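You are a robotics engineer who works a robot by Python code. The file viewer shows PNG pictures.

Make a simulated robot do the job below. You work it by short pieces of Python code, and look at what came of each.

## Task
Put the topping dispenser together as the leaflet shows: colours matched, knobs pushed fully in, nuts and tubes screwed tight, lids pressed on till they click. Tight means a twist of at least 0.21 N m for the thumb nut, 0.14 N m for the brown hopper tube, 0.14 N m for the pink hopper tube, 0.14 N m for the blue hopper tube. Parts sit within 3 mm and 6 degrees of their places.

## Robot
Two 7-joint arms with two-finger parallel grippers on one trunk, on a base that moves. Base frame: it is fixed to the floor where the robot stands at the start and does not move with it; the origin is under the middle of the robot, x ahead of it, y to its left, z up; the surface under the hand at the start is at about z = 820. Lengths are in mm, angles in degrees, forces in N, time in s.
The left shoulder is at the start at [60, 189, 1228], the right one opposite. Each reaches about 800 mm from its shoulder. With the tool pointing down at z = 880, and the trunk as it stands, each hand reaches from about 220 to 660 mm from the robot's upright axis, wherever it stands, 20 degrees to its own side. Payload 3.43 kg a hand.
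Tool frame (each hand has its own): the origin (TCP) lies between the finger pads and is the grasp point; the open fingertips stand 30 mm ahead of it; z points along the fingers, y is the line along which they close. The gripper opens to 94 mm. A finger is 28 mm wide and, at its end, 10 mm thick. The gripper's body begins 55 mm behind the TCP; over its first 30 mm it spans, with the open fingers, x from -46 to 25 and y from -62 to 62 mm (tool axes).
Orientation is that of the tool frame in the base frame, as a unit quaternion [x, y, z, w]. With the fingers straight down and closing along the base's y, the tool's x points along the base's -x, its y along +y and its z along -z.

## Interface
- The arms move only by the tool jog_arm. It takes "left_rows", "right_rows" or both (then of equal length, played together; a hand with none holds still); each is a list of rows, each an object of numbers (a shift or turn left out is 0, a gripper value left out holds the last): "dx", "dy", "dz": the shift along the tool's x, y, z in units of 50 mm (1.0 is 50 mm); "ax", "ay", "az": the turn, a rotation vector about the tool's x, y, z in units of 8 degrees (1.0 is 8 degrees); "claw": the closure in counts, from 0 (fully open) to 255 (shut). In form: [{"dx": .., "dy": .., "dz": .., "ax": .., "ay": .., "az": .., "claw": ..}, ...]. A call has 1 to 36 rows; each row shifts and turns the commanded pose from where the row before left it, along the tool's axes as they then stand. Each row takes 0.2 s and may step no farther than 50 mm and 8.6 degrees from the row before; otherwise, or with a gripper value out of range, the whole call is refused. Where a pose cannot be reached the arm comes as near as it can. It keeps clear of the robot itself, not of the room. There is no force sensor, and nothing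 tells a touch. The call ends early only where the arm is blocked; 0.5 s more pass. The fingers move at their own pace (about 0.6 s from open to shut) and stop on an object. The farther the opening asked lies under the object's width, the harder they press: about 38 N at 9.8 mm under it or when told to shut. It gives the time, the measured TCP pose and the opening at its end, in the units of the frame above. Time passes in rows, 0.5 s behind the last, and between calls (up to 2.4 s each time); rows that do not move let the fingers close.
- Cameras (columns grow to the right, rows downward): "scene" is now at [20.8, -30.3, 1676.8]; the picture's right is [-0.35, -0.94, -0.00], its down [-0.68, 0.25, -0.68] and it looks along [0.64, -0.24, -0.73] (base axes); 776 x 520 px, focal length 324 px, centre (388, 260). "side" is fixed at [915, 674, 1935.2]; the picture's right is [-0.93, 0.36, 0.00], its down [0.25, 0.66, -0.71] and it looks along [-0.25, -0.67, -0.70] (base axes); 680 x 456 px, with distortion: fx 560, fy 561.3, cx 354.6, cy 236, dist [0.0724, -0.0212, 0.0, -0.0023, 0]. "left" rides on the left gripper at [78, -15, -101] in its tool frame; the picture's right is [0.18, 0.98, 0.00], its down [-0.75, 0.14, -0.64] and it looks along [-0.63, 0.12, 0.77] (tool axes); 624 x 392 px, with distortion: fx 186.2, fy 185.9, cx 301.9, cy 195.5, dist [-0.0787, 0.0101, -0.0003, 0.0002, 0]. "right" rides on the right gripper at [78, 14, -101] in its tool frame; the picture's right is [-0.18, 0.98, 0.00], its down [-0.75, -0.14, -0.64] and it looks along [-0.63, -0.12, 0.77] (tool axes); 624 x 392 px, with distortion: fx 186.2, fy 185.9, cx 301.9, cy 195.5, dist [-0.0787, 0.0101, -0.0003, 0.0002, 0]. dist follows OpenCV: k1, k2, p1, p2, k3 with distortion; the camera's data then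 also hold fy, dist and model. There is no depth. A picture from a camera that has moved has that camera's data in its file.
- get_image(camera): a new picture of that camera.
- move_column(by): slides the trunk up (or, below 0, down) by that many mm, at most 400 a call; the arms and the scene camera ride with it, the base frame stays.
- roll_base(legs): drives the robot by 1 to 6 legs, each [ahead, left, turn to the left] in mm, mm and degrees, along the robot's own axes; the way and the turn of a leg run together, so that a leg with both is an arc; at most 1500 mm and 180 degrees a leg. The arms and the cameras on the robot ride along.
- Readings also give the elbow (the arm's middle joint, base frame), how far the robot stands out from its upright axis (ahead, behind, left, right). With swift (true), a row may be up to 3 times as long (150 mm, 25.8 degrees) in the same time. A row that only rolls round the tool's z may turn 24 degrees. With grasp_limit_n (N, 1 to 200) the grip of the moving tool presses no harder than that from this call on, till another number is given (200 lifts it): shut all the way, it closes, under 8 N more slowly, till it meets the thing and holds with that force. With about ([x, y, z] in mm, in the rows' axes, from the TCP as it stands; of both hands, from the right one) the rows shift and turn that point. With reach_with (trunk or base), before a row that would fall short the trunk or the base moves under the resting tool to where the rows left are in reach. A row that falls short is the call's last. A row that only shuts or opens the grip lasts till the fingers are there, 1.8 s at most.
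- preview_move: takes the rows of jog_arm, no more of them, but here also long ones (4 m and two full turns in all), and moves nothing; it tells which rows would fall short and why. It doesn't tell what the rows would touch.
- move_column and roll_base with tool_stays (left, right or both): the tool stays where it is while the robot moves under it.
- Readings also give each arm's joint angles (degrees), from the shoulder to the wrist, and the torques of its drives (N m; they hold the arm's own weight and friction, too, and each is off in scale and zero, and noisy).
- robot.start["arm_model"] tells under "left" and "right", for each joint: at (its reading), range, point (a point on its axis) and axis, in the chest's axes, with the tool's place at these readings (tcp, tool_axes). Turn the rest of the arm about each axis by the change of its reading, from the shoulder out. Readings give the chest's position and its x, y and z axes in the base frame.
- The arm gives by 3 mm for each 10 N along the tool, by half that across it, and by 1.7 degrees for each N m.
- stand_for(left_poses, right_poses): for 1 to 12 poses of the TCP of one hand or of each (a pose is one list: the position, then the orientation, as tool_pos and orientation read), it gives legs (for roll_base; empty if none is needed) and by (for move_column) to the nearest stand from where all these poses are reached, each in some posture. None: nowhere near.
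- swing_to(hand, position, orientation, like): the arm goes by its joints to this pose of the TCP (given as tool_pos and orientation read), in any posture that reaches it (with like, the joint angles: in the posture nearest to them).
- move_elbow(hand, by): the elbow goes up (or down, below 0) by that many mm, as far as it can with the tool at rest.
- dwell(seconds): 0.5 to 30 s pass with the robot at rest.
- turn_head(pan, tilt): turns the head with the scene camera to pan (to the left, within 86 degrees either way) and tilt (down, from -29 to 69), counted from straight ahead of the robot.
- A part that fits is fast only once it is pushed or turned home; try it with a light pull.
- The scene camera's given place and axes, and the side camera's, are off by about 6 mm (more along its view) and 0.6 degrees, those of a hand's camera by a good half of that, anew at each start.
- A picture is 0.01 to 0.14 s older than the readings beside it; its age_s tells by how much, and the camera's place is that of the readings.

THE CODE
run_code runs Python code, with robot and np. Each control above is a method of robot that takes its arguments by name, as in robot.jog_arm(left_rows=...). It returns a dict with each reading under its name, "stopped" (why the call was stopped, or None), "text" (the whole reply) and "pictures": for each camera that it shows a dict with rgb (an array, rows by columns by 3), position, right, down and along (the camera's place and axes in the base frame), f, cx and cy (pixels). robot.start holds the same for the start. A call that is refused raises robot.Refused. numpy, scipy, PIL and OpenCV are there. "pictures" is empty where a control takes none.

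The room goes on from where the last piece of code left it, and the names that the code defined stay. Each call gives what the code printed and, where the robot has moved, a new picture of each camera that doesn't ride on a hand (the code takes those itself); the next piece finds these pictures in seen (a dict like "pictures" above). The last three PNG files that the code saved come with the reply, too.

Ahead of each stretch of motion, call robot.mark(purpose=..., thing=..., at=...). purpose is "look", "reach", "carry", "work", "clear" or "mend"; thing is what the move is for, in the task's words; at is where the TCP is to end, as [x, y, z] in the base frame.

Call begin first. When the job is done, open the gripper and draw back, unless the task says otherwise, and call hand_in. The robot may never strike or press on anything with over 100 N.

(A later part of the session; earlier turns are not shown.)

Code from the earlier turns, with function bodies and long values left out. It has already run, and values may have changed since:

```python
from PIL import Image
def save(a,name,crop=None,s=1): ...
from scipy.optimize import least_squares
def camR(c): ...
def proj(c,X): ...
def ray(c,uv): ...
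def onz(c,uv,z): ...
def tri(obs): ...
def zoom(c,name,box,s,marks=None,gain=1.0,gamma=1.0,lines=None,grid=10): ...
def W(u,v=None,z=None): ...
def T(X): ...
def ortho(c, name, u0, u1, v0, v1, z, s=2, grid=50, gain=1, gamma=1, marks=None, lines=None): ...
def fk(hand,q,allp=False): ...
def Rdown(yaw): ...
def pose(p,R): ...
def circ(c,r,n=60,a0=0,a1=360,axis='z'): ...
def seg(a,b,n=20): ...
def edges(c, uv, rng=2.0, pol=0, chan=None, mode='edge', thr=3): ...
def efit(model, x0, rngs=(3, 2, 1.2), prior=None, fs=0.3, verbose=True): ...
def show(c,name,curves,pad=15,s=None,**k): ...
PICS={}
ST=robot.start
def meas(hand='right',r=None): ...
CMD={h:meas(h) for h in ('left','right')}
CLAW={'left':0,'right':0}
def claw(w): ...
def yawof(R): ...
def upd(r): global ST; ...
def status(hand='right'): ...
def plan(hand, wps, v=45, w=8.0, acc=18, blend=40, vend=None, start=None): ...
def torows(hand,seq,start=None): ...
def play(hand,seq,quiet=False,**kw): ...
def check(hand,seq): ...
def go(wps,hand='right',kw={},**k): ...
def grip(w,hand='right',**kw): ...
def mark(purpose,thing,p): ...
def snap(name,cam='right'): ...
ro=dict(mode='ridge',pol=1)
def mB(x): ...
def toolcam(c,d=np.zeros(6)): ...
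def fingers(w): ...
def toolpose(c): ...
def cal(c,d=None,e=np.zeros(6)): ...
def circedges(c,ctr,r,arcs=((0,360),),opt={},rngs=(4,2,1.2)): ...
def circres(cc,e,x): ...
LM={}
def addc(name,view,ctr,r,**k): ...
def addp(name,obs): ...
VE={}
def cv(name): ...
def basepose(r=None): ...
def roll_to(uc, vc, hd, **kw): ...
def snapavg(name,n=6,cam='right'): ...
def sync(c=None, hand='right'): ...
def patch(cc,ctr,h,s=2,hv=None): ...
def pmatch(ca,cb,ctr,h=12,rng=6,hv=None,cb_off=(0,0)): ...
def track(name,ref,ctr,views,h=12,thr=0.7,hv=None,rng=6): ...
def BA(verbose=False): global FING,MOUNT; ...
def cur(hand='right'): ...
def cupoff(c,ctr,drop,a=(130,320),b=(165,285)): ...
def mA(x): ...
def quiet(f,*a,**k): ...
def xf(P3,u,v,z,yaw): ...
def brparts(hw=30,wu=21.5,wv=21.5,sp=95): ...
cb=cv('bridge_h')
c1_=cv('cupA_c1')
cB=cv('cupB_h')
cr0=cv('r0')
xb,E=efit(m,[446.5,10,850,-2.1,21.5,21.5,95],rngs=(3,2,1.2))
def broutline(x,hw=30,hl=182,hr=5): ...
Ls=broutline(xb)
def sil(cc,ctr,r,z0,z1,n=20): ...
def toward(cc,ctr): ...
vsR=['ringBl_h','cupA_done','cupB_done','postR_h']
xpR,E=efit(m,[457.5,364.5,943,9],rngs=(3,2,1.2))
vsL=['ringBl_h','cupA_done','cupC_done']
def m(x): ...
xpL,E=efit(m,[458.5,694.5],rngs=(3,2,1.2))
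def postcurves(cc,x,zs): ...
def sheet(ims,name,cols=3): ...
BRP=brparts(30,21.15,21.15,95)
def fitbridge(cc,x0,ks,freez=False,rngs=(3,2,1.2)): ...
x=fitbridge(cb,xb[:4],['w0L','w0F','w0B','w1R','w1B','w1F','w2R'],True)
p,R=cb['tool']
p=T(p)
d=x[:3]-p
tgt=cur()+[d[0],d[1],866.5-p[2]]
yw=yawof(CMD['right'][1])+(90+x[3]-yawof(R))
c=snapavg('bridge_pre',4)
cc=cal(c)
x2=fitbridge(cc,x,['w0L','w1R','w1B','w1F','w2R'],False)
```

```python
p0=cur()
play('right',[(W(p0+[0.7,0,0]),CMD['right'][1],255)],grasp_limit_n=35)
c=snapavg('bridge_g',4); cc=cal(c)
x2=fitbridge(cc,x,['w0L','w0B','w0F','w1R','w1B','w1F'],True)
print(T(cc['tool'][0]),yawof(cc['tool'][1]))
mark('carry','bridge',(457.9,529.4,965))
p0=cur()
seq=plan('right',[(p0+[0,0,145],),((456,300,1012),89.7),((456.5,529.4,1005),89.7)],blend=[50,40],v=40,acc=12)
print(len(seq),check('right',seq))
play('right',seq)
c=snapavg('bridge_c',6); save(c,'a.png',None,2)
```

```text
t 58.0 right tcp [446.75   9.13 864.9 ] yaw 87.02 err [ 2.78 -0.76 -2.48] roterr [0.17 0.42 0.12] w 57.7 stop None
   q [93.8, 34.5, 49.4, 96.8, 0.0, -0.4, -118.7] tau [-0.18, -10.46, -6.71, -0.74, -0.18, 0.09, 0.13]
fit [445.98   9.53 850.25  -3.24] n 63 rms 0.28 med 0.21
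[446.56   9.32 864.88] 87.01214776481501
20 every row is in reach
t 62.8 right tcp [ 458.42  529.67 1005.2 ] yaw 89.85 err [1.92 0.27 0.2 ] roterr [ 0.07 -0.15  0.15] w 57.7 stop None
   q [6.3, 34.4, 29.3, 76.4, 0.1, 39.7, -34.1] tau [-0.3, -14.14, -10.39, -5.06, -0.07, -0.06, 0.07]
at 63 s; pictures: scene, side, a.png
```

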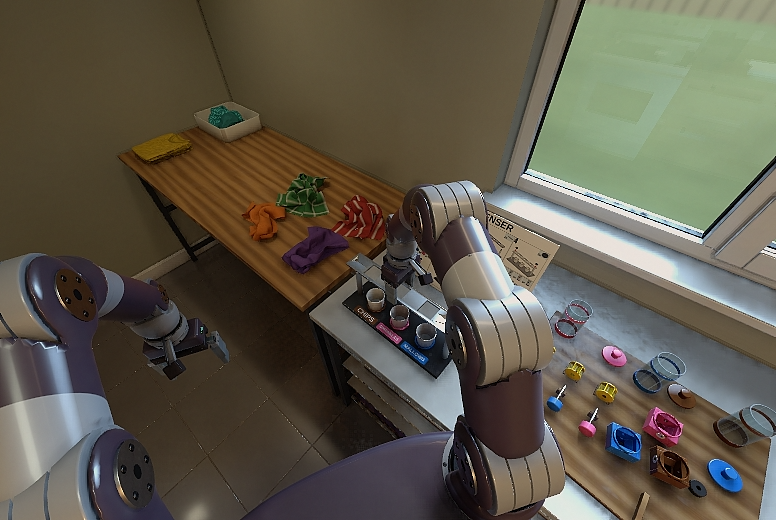

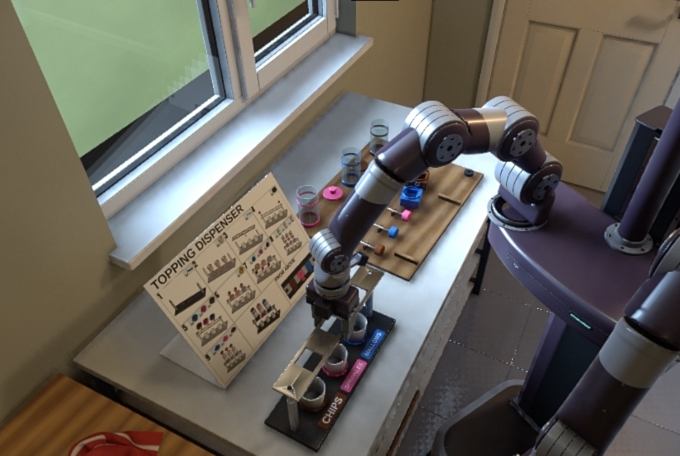

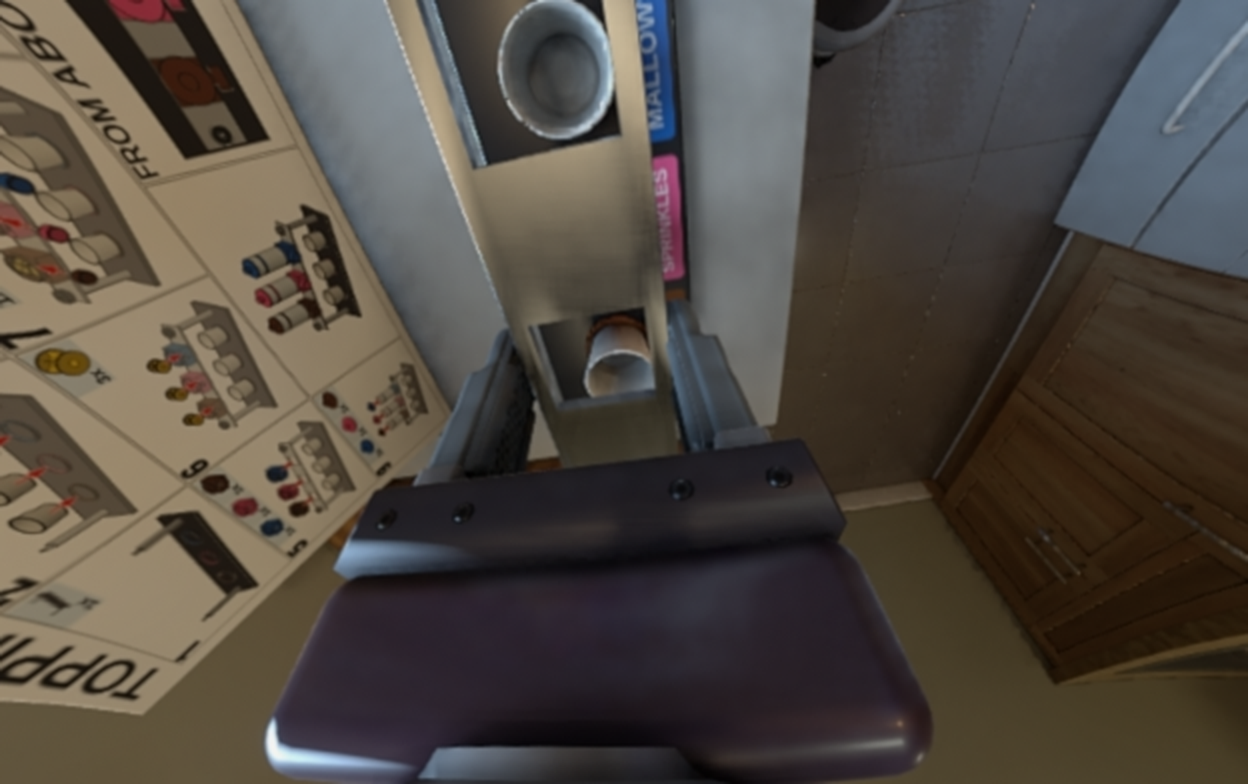

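```python
zb=LM['labM1'][2]
def m(x):
    ln=lambda a,b,k:seg((x[k]+x[2]*(a-530),a,zb),(x[k]+x[2]*(b-530),b,zb),20)
    return [(cv('cupC_done'),ln(500,700,0),{}),(cv('postR_h'),ln(350,600,0),{}),(cv('ringBr_l'),ln(510,640,0),{}),(cv('cupC_done'),ln(500,700,1),{}),(cv('postR_h'),ln(350,600,1),{})]
xe,E=efit(m,[393.5,523,0.003],rngs=(3,2,1.2)); print(np.degrees(xe[2]))
for v,rg_ in (('cupC_done',(500,700)),('postR_h',(350,600)),('cupB_done',(350,700)),('cupA_done',(350,700))):
    def m(x): return [(cv(v),seg((x[0]+x[1]*(rg_[0]-530),rg_[0],zb),(x[0]+x[1]*(rg_[1]-530),rg_[1],zb),30),{})]
    x,E=quiet(efit,m,[xe[0],xe[2]]); print(v,x[0],np.degrees(x[1]))
def locate(view,patches=(),circles=(),lines=(),sig=(1,1,1,.1,.1,.1),e0=None):
    # patches: (ref view, centre, h, hv); circles: (x4, arcs, opt); lines: (polyline, opt)
    c=PICS[view]; e=np.zeros(6) if e0 is None else e0
    for it,rg_ in enumerate((3,1.5)):
        cc=cal(c,None,e); ob=[]
        for ref,ctr,h,hv in patches:
            q,sc=pmatch(cv(ref),cc,ctr,h,5,hv)
            if it==1: print('  patch',np.round(ctr),None if q is None else q-ctr,'%.2f'%sc)
            if sc>0.6: ob.append((np.array(ctr,float),proj(cc,W(q))))
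        cur_=[(circ(x[:3],x[3],max(8,int((b-a)/6)),a,b),o) for x,arcs,o in circles for a,b in arcs]+list(lines)
        E=[edges(cc,proj(cc,W(P3)),rg_,**o) for P3,o in cur_]
        def res(e):
            cc=cal(c,None,e); r=[e/np.array(sig)]
            r+=[(proj(cc,W(X))-uv)/0.25 for X,uv in ob]
            r+=[((proj(cc,W(P3))-ee)*n).sum(1)[ok]/0.25*np.sqrt(min(1,6/max(1,ok.sum()))) for (P3,o),(ee,n,ok) in zip(cur_,E)]
            return np.concatenate(r)
        s=least_squares(res,e,loss='soft_l1'); e=s.x
    VE[view]=e; cc=cv(view)
    print('locate',view,e,'cost %.1f/%d'%(s.cost,len(s.fun)),'tool',T(cc['tool'][0]),'yaw %.2f'%yawof(cc['tool'][1]))
    return cc
FE=lambda a,b:seg((xe[0]+xe[2]*(a-530),a,zb),(xe[0]+xe[2]*(b-530),b,zb),20)
def locbridge(view):
    cc=locate(view,patches=[('ringBl_l',(404,450,zb),6,22),('ringBl_l',(403,510,zb),5,20),('ringBl_l',(402,550,zb),4.5,20)],circles=[(LM['cupBl'],((-120,120),),ro)],lines=[(FE(410,580),{})])
    p,R=cc['tool']; p=T(p)
    BR=dict(BRP); BR['eB']=seg((29,-100,0),(29,-10,0),20); BR['eF']=seg((-29,-100,0),(-29,-10,0),20)
    ks=['w0L','w0F','w0B','w1R','w1F','w1B','w1L']
    def m(x): return [(cc,xf(BR[k],*x),{}) for k in ks]
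    x,E=efit(m,[p[0]-0.4,p[1]+0.2,p[2]-14.6,yawof(R)-90.1],rngs=(1.5,1),prior=[5,5,0.5,1])
    print('bridge-tool',x[:3]-p,x[3]-yawof(R)+90)
    print('holes',xf([(0,-165,0),(0,165,0)],*x)[:,:2],'posts',xpR[:2],xpL)
    zoom(cc,'a.png',(185,0,365,235),4.5,gamma=0.8,lines=[proj(cc,W(xf(P3,*x))) for k,P3 in BR.items() if k[:2]!='w2']+[proj(cc,W(FE(410,580))),proj(cc,W(circ(LM['cupBl'][:3],27)))])
    return x
xbh=locbridge('bridge_c')
```

```text
fit [393.61 521.53   0.01] n 92 rms 0.32 med 0.19
0.4133758097797039
cupC_done 393.3417334603265 0.42985831357896986
postR_h 398.41102401805784 1.929063213255495
cupB_done 394.8245980937824 0.2505790353626919
cupA_done 393.3399473847409 0.2689414507710862
  patch [404. 450. 833.] [-0.26  0.11  0.  ] 0.81
  patch [403. 510. 833.] [-1.81  0.63  0.  ] 0.36
  patch [402. 550. 833.] [-0.97 -0.75  0.  ] 0.72
locate bridge_c [-0.45  0.25  0.75  0.03  0.02 -0.01] cost 7.8/62 tool [ 457.58  530.2  1005.74] yaw 89.85
fit [456.93 530.19 991.87  -0.31] n 74 rms 0.37 med 0.20
bridge-tool [ -0.65  -0.01 -13.87] -0.16280624595870563
holes [[456.03 365.19]
 [457.82 695.19]] posts [457.14 364.56] [458.65 694.1 ]
at 63 s; pictures: a.png
```

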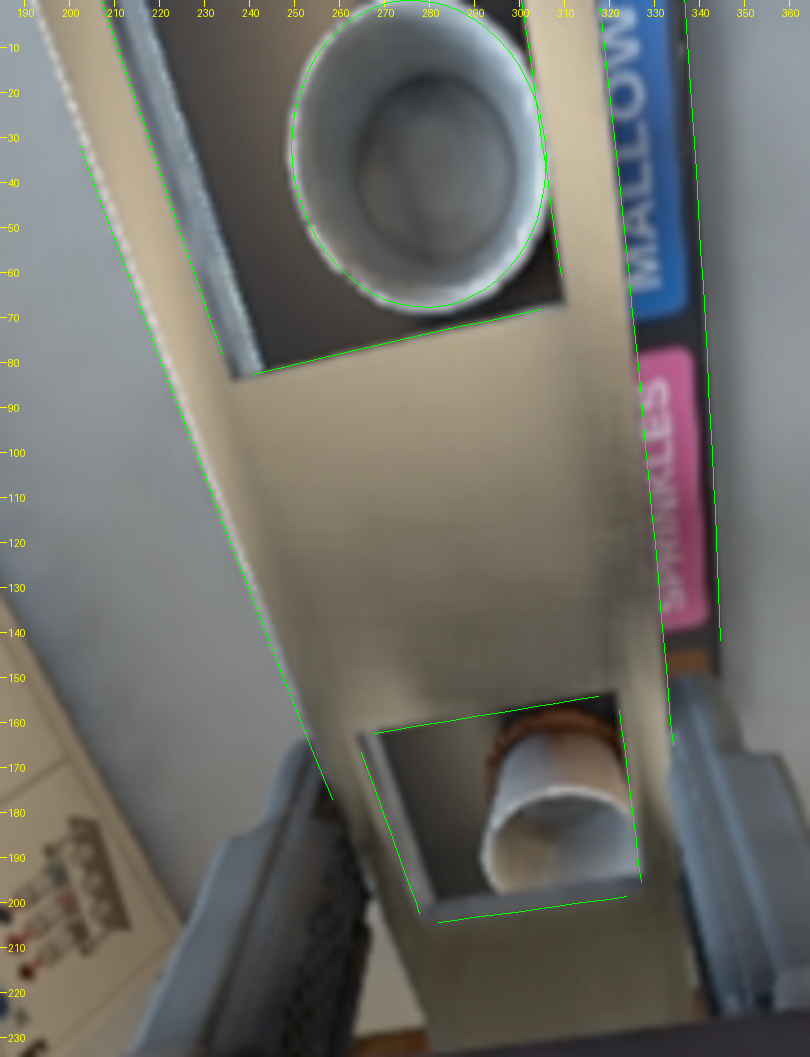

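```python
p0=cur()
go([(p0+[0.7,-0.8,-20],)],acc=8,vend=5)
c=snapavg('bridge_c2',6)
xbh=locbridge('bridge_c2')
zoom(seen['side'] if False else snapavg('sd',4,'side'),'b.png',(260,250,400,440),6,gamma=0.8)
```

```text
t 63.9 right tcp [458.8  528.28 984.1 ] yaw 89.85 err [ 1.6  -0.32 -0.9 ] roterr [ 0.07 -0.15  0.15] w 57.7 stop None
   q [6.4, 36.7, 30.3, 75.6, 0.1, 37.3, -34.2] tau [-0.3, -15.24, -10.2, -4.54, -0.06, -0.14, 0.06]
  patch [404. 450. 833.] [-0.2  0.   0. ] 0.85
  patch [403. 510. 833.] [-1.6   0.53  0.  ] 0.37
  patch [402. 550. 833.] [-0.98 -0.25  0.  ] 0.75
locate bridge_c2 [-0.22  0.18 -0.19  0.05  0.01 -0.02] cost 6.0/61 tool [458.12 529.02 984.64] yaw 89.82
fit [457.37 528.99 970.82  -0.26] n 70 rms 0.45 med 0.27
bridge-tool [ -0.75  -0.02 -13.82] -0.07412709766455805
holes [[456.62 364.  ]
 [458.11 693.99]] posts [457.14 364.56] [458.65 694.1 ]
at 64 s; pictures: scene, side, a.png, b.png
```

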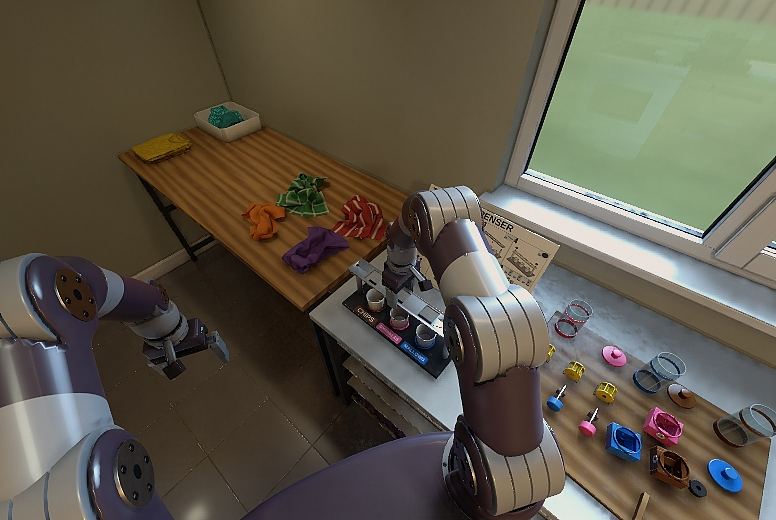

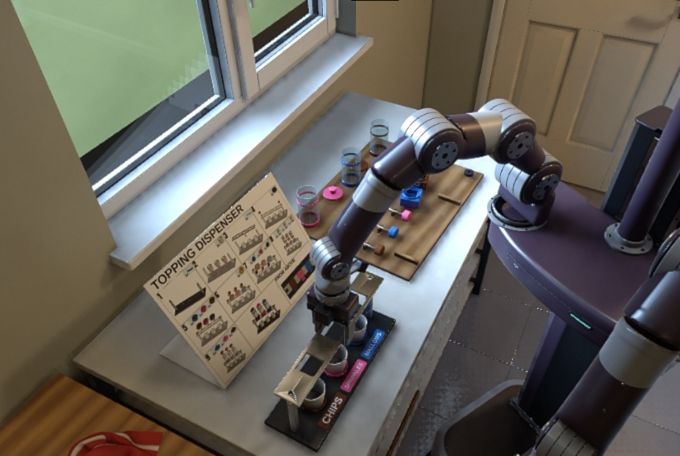

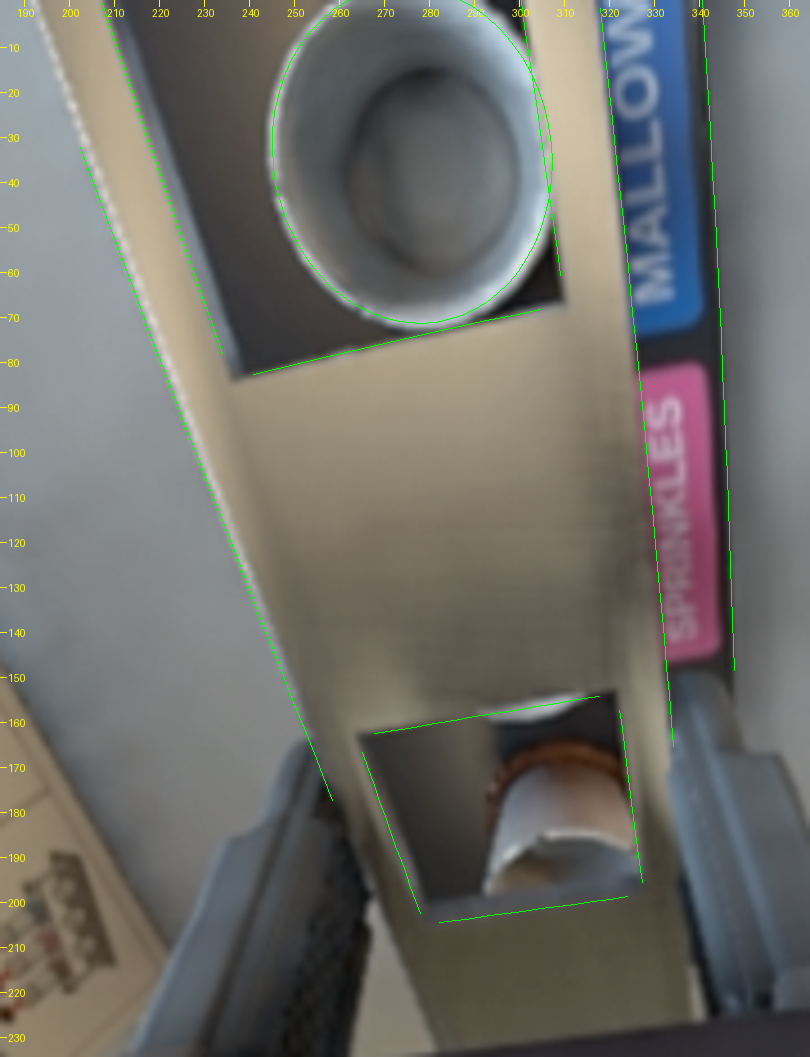

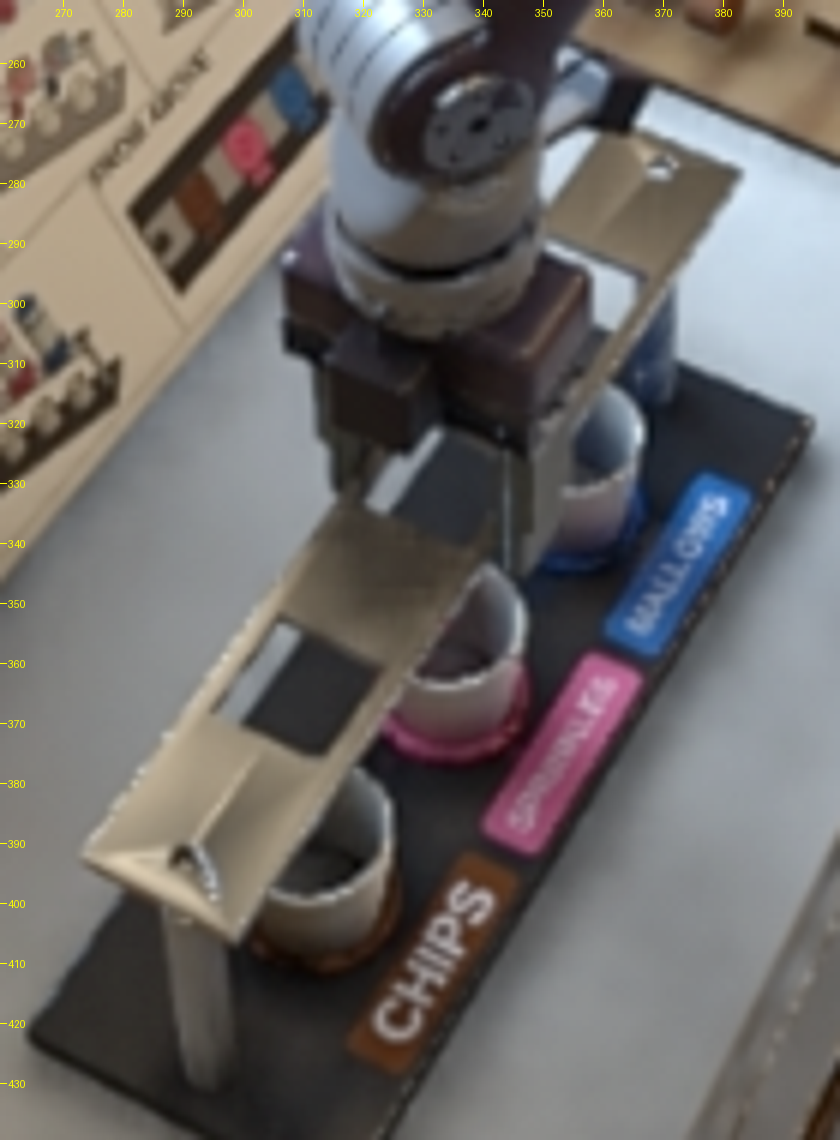

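```python
p0=cur()
go([(p0+[0.4,0.3,-2],),(p0+[0.4,0.3,-10],)],acc=4,vend=4,blend=1)
c=snapavg('bridge_c3',3); x3=locbridge('bridge_c3')
if x3[2]<962.3 and ST['right_joint torques'][1]<-13.3:
    go([(p0+[0.4,0.3,-21.5],)],acc=5,vend=3)
    c=snapavg('bridge_set',3); x3=locbridge('bridge_set')
zoom(snapavg('sd',4,'side'),'b.png',(260,250,400,440),6,gamma=0.8)
```

```text
t 64.9 right tcp [459.45 530.1  973.4 ] yaw 89.85 err [ 1.85  1.2  -1.6 ] roterr [-0.04 -0.11  0.15] w 57.7 stop None
   q [6.5, 38.1, 30.5, 74.8, 0.1, 36.4, -34.2] tau [0.07, -14.55, -10.13, -4.94, 0.02, -0.14, 0.03]
  patch [404. 450. 833.] [-0.18 -0.07  0.  ] 0.87
  patch [403. 510. 833.] [-1.19  0.46  0.  ] 0.42
  patch [402. 550. 833.] [-0.91 -0.33  0.  ] 0.77
locate bridge_c3 [-0.34 -0.4   0.91  0.04  0.02 -0.03] cost 6.4/60 tool [458.6  529.52 974.61] yaw 89.84
fit [457.97 529.46 960.68  -0.3 ] n 71 rms 0.49 med 0.26
bridge-tool [ -0.63  -0.05 -13.93] -0.1409703323369058
holes [[457.1  364.46]
 [458.85 694.46]] posts [457.14 364.56] [458.65 694.1 ]
t 65.8 right tcp [459.58 529.33 964.8 ] yaw 89.85 err [1.98 0.43 1.3 ] roterr [ 0.07 -0.15  0.15] w 57.7 stop None
   q [6.5, 39.4, 30.8, 74.1, 0.1, 35.5, -34.3] tau [-0.77, -12.69, -8.71, -4.02, -0.04, -0.06, 0.11]
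  patch [404. 450. 833.] [-0.17 -0.03  0.  ] 0.86
  patch [403. 510. 833.] [-1.25  0.31  0.  ] 0.41
  patch [402. 550. 833.] [-0.9   0.65  0.  ] 0.75
locate bridge_set [-0.46  0.72  0.27 -0.03  0.02  0.03] cost 8.8/59 tool [458.82 529.59 965.38] yaw 89.90
fit [458.09 529.46 951.22  -0.14] n 68 rms 0.46 med 0.28
bridge-tool [ -0.73  -0.13 -14.15] -0.04133456324657914
holes [[457.68 364.46]
 [458.5  694.46]] posts [457.14 364.56] [458.65 694.1 ]
at 66 s; pictures: scene, side, a.png, b.png
```

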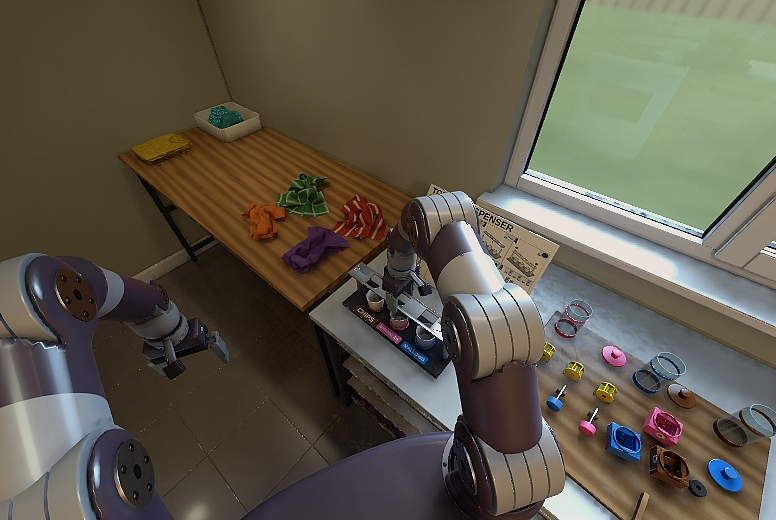

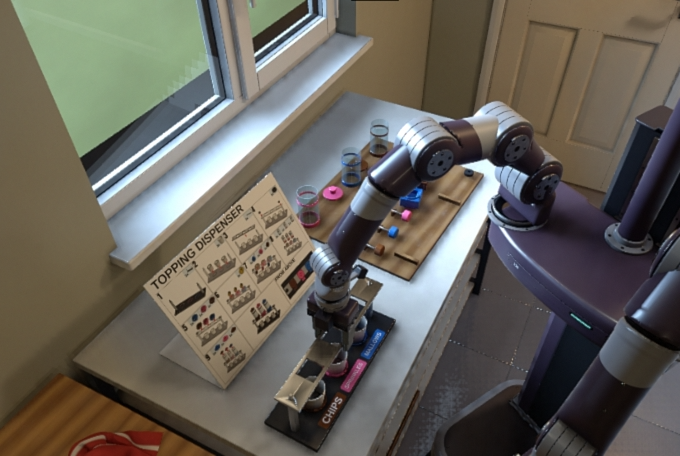

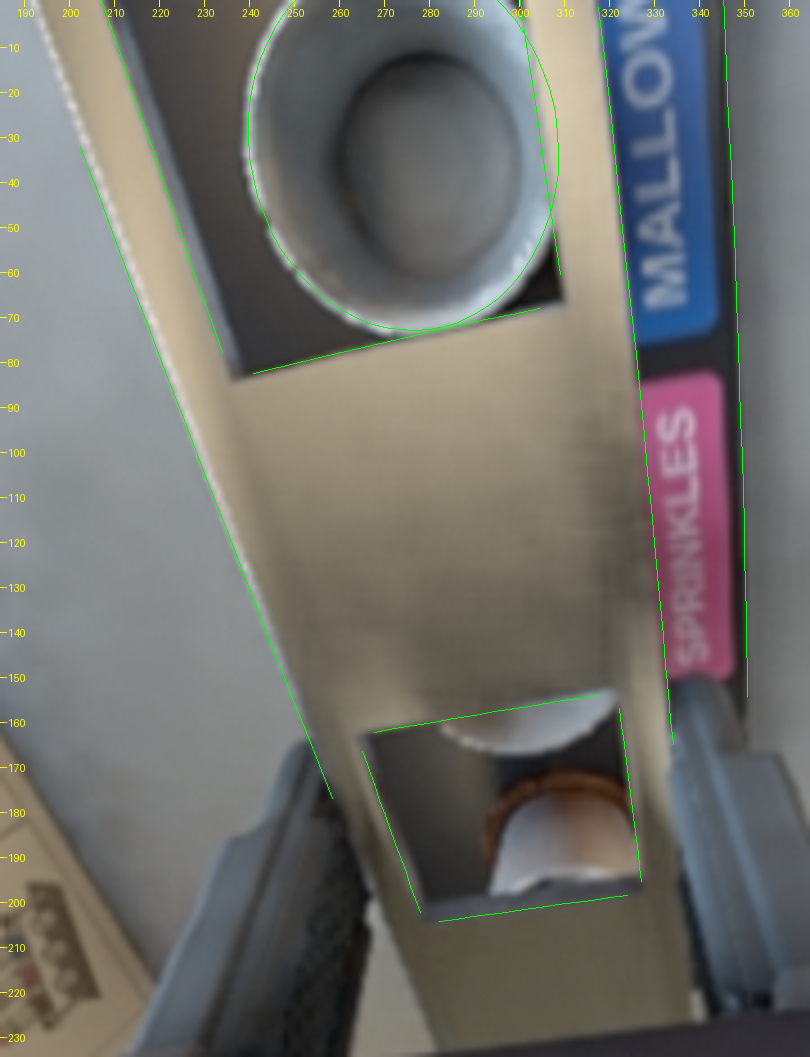

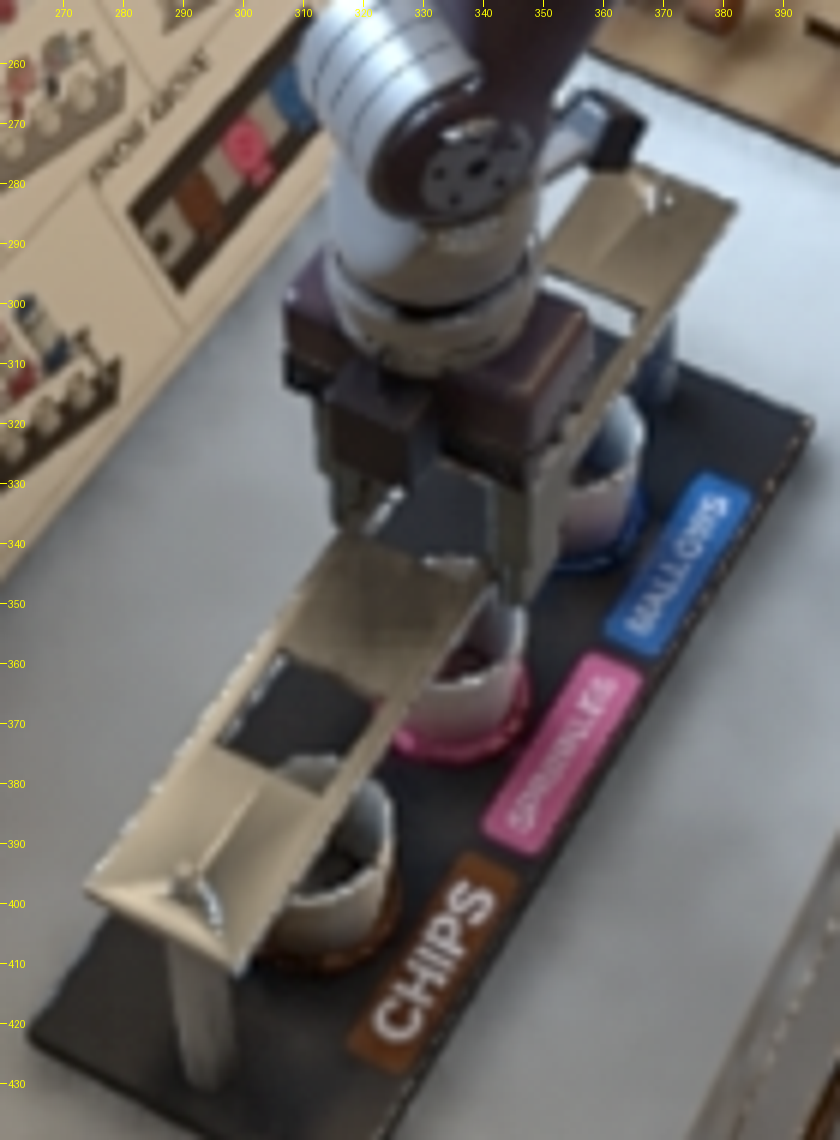

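```python
mark('clear','bridge',(457,400,1030))
p0=cur()
play('right',[(CMD['right'][0],CMD['right'][1],claw(76))]*2,quiet=True)
go([(p0+[0,0,62],),((456,400,1028),90,60)],blend=20,vend=25)
c=snapavg('bridge_done',6); save(c,'a.png',None,2)
mark('reach','thumb nut',(431.3,-274.6,864))
seq=plan('right',[((440,-200,965),100,50),((429.5,-274.6,905),100,50)],blend=60)
print(len(seq),check('right',seq))
play('right',seq)
c=snapavg('nut2_h',6); zoom(c,'b.png',(230,80,370,210),7,gamma=0.7)
```

```text
t 68.5 right tcp [ 456.96  400.76 1027.8 ] yaw 90.06 err [ 0.96  0.76 -0.2 ] roterr [0.15 0.07 0.06] w 59.6 stop None
   q [18.4, 13.9, 37.6, 99.0, 0.4, 29.2, -46.7] tau [-0.18, -9.66, -8.29, -3.94, -0.07, -0.03, 0.07]
18 every row is in reach
t 73.1 right tcp [ 434.22 -273.99  903.9 ] yaw 99.92 err [ 4.72  0.61 -1.1 ] roterr [-0.05  0.25 -0.08] w 50.7 stop None
   q [124.2, 56.3, 26.1, 59.7, -0.3, 37.9, -161.7] tau [-0.38, -15.86, -9.4, -4.2, -0.1, -0.13, 0.1]
at 73 s; pictures: scene, side, a.png, b.png
```

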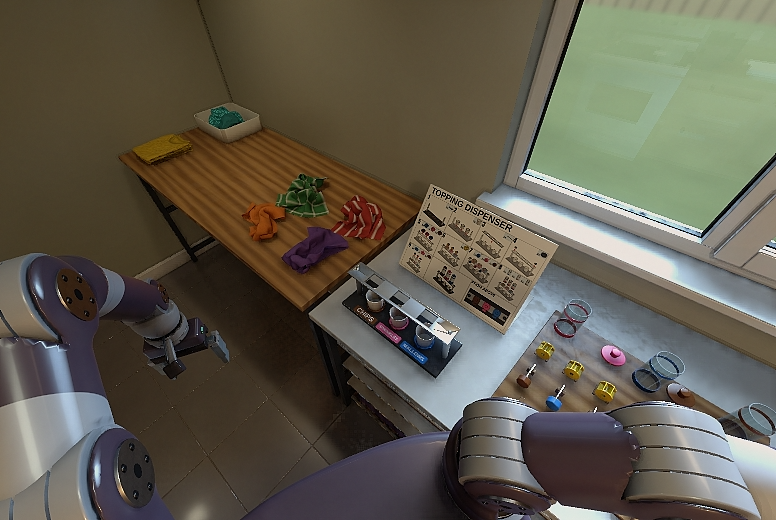

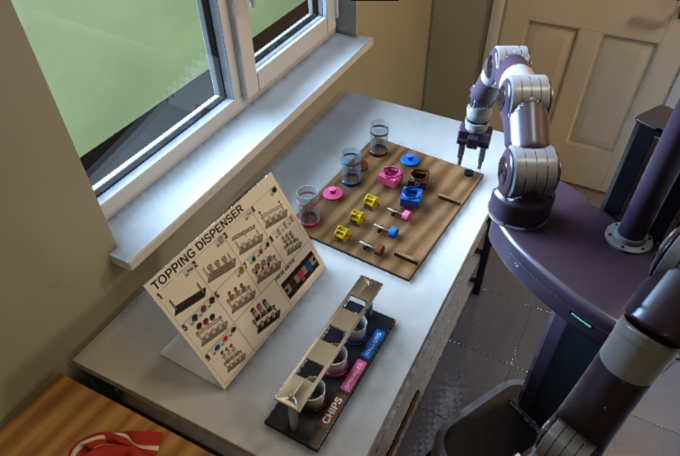

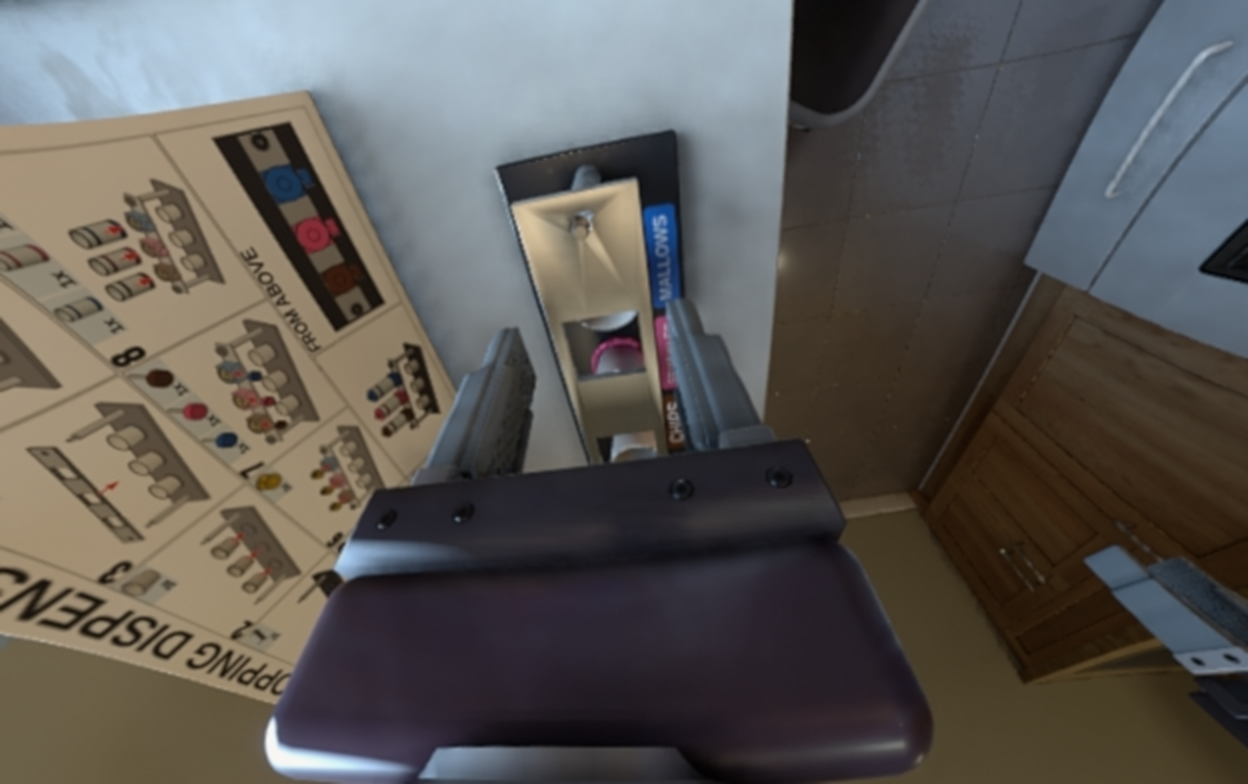

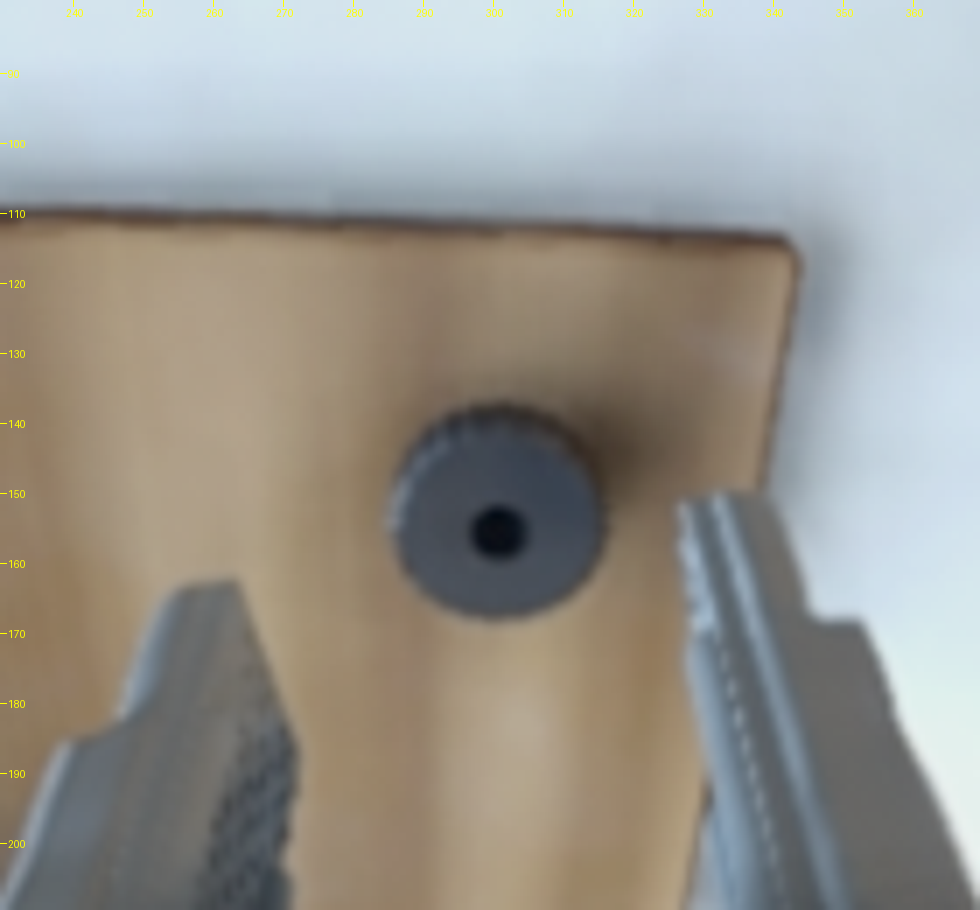

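```python
cn=cv('nut2_h')
def nutm(cc,x,r,rh=4.2):
    a=toward(cc,x); return [(cc,circ(x[:3],r,30,a+80,a+280),{}),(cc,circ(x[:3],rh,10,a-70,a+70),{})]
def m(x): return sum([nutm(cv(v),x,x[3],x[4]) for v in ('cupA_h','cupA_h2','cupB_h','nut2_h')],[])
xn,E=efit(m,[431.3,-274.6,846,15,4.2],rngs=(3,2,1.2))
def m(x): return nutm(cn,(x[0],x[1],xn[2]),xn[3],xn[4])
x1,E=efit(m,xn[:2],rngs=(2,1.2)); p=T(cn['tool'][0]); print(p)
sheet([show(cv(v),None,[circ(xn[:3],xn[3]),circ(xn[:3],xn[4]),circ((xn[0],xn[1],831.5),xn[3])],pad=6,s=9,grid=0,gamma=0.7) for v in ('cupA_h','cupA_h2','cupB_h','nut2_h')],'a.png',2)
```

```text
fit [ 431.43 -274.7   846.44   14.87    3.86] n 158 rms 0.53 med 0.21
fit [ 431.26 -274.58] n 40 rms 0.27 med 0.10
[ 434.54 -274.28  904.09]
at 73 s; pictures: a.png
```

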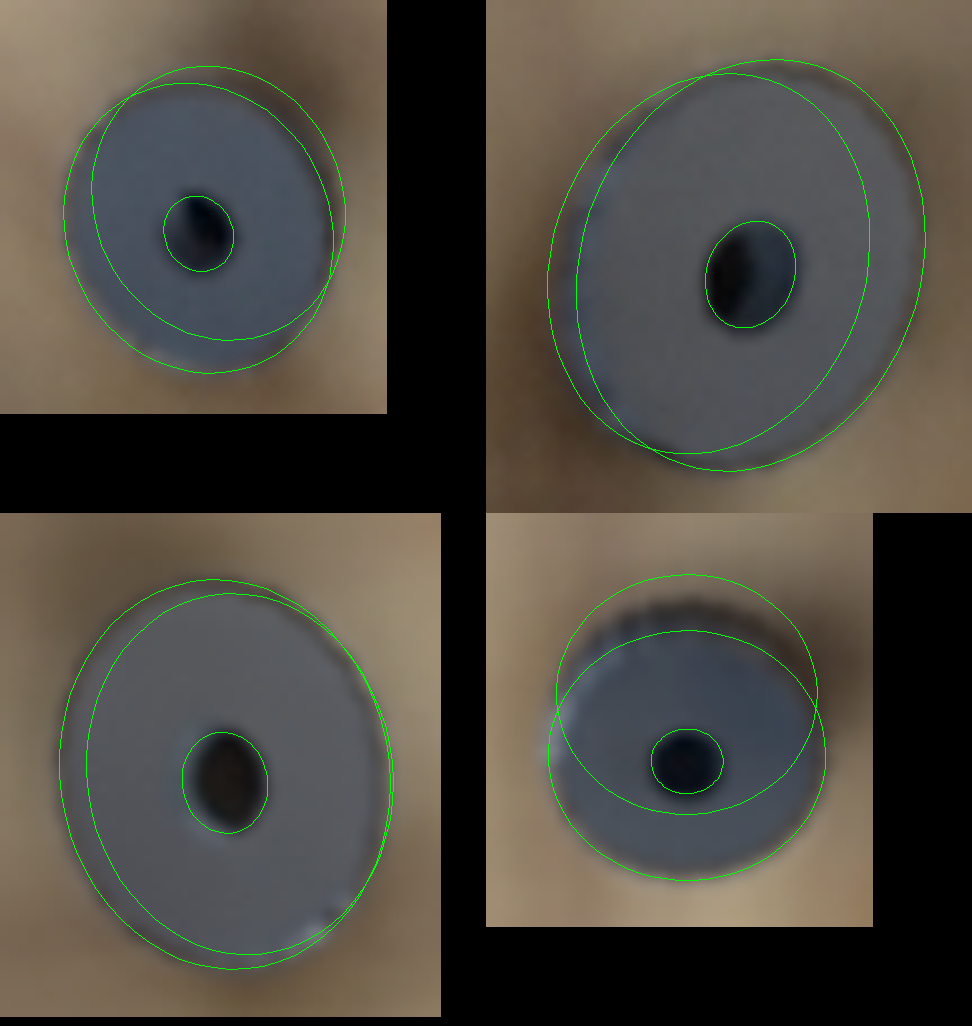

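```python
NUT=(14.9,4.0)
def fitnut(cc,x0,z):
    def m(x): return nutm(cc,(x[0],x[1],z),*NUT)
    x,E=efit(m,x0[:2],rngs=(3,2,1.2)); return x
d=np.r_[x1-p[:2],864.5-p[2]]
p0=cur()
go([(p0+d+[0,0,15],None,46),(p0+d,None,46)],blend=8,vend=8)
c=snapavg('nut2_pre',4); cc=cal(c); p=T(cc['tool'][0]); x1=fitnut(cc,x1,846.4); print(p,x1-p[:2])
d=np.r_[x1-p[:2],0]
play('right',[(W(cur()+d),CMD['right'][1],CLAW['right']),(W(cur()+d),CMD['right'][1],255)],grasp_limit_n=15)
c=snapavg('nut2_g',4); cc=cal(c); p,R=cc['tool']
def m(x): return [(cc,circ((x[0],x[1],846.4),14.9,20,75,125),{}),(cc,circ((x[0],x[1],846.4),4,20),{})]
x1,E=efit(m,x1,rngs=(2,1.2)); nin=R.T@(W(np.r_[x1,846.4])-p); print('nut in tool',nin)
show(cc,'a.png',[circ(np.r_[x1,846.4],14.9),circ(np.r_[x1,846.4],4)],pad=25,gamma=0.7)
```

```text
t 74.4 right tcp [ 430.23 -274.78  863.1 ] yaw 99.92 err [ 4.02  0.13 -2.31] roterr [-0.02  0.36 -0.08] w 46.8 stop None
   q [124.6, 62.4, 26.1, 56.1, -0.4, 35.4, -162.0] tau [-0.24, -16.17, -9.03, -3.96, -0.07, -0.17, 0.07]
fit [ 430.51 -275.87] n 39 rms 0.27 med 0.20
[ 429.82 -274.3   863.16] [ 0.69 -1.58]
t 76.1 right tcp [ 429.59 -275.67  863.7 ] yaw 99.92 err [ 2.68  0.81 -1.71] roterr [ 0.03  0.11 -0.08] w 28.3 stop None
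   q [124.8, 62.7, 25.8, 55.8, 0.0, 35.8, -162.6] tau [-0.57, -15.88, -9.07, -4.06, -0.11, -0.09, 0.09]
fit [ 429.26 -275.42] n 35 rms 0.44 med 0.19
nut in tool [-0.2  -0.08 17.35]
at 76 s; pictures: scene, side, a.png
```

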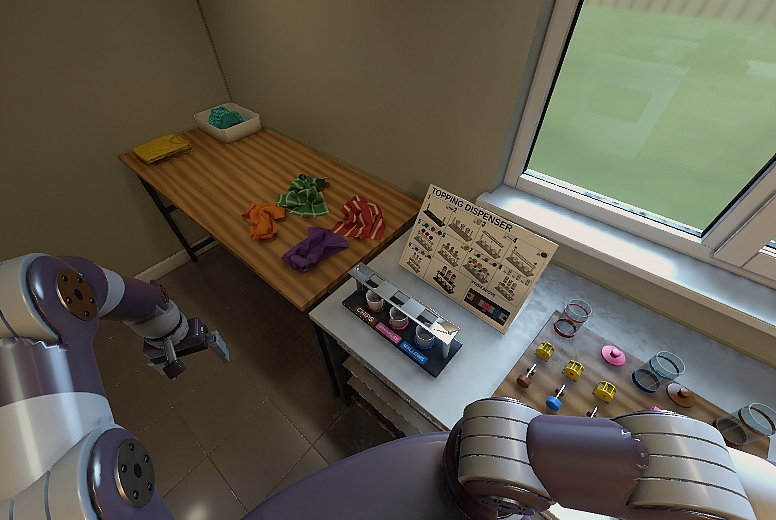

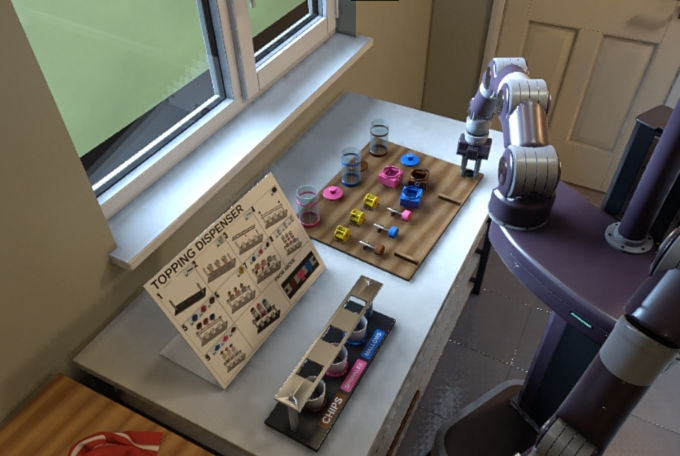

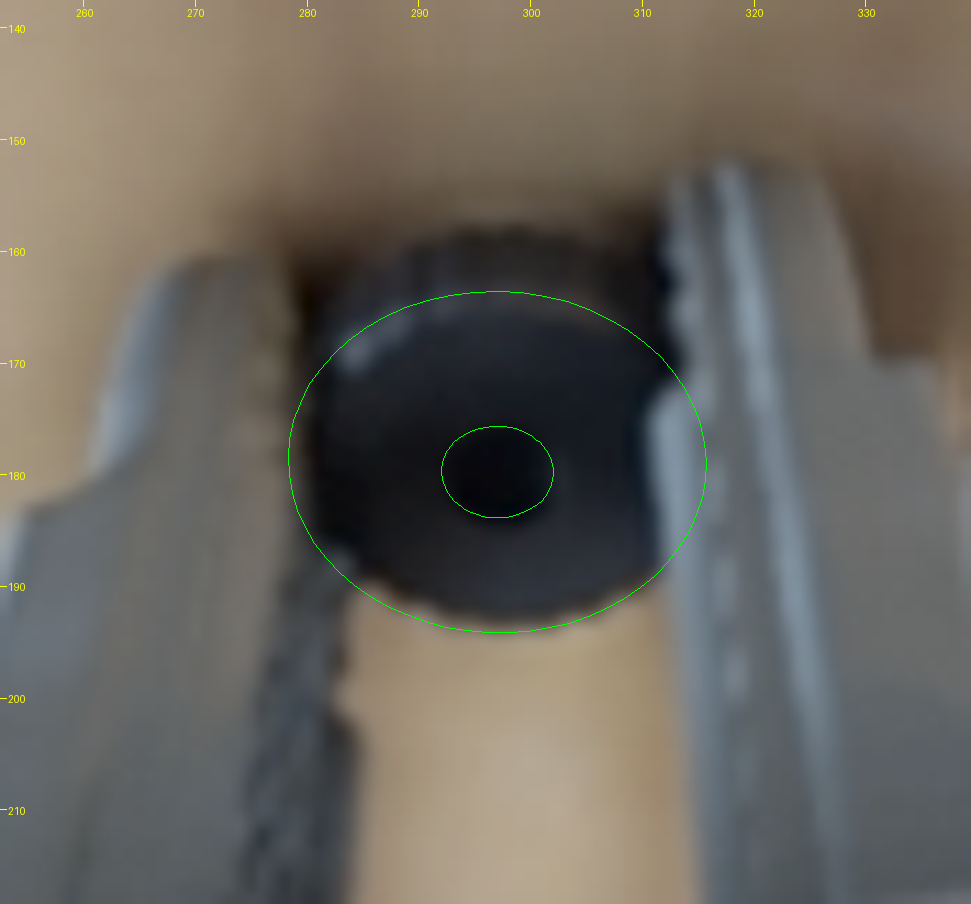

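```python
mark('carry','thumb nut',(457.1,364.6,992))
p0=cur()
seq=plan('right',[(p0+[0,0,70],),((440,-100,990),114),((447,45,1020),136),((452,200,1040),170),((456,364.6,1042),203)],blend=[30,50,50,50])
print(len(seq),check('right',seq))
play('right',seq)
c=snapavg('nutR_h',6); save(c,'a.png',None,2)
cc=cal(c); xbr=np.array([457.95,529.4,950.6,-0.25])
zoom(cc,'b.png',(240,60,380,210),7,gamma=0.7,lines=[proj(cc,W(circ((xpR[0],xpR[1],962),2.6))),proj(cc,W(xf(np.array([(-29,-100,0),(-29,-181,0),(29,-181,0),(29,-100,0)]),*xbr)))])
```

```text
20 every row is in reach
t 81.2 right tcp [ 458.13  365.61 1041.2 ] yaw -156.92 err [ 2.13  1.01 -0.8 ] roterr [-0.07  0.09  0.08] w 28.3 stop None
   q [22.9, 9.6, 36.9, 104.8, 0.2, 28.8, -164.0] tau [-0.21, -9.6, -8.01, -3.58, -0.12, -0.14, 0.12]
at 81 s; pictures: scene, side, a.png, b.png
```

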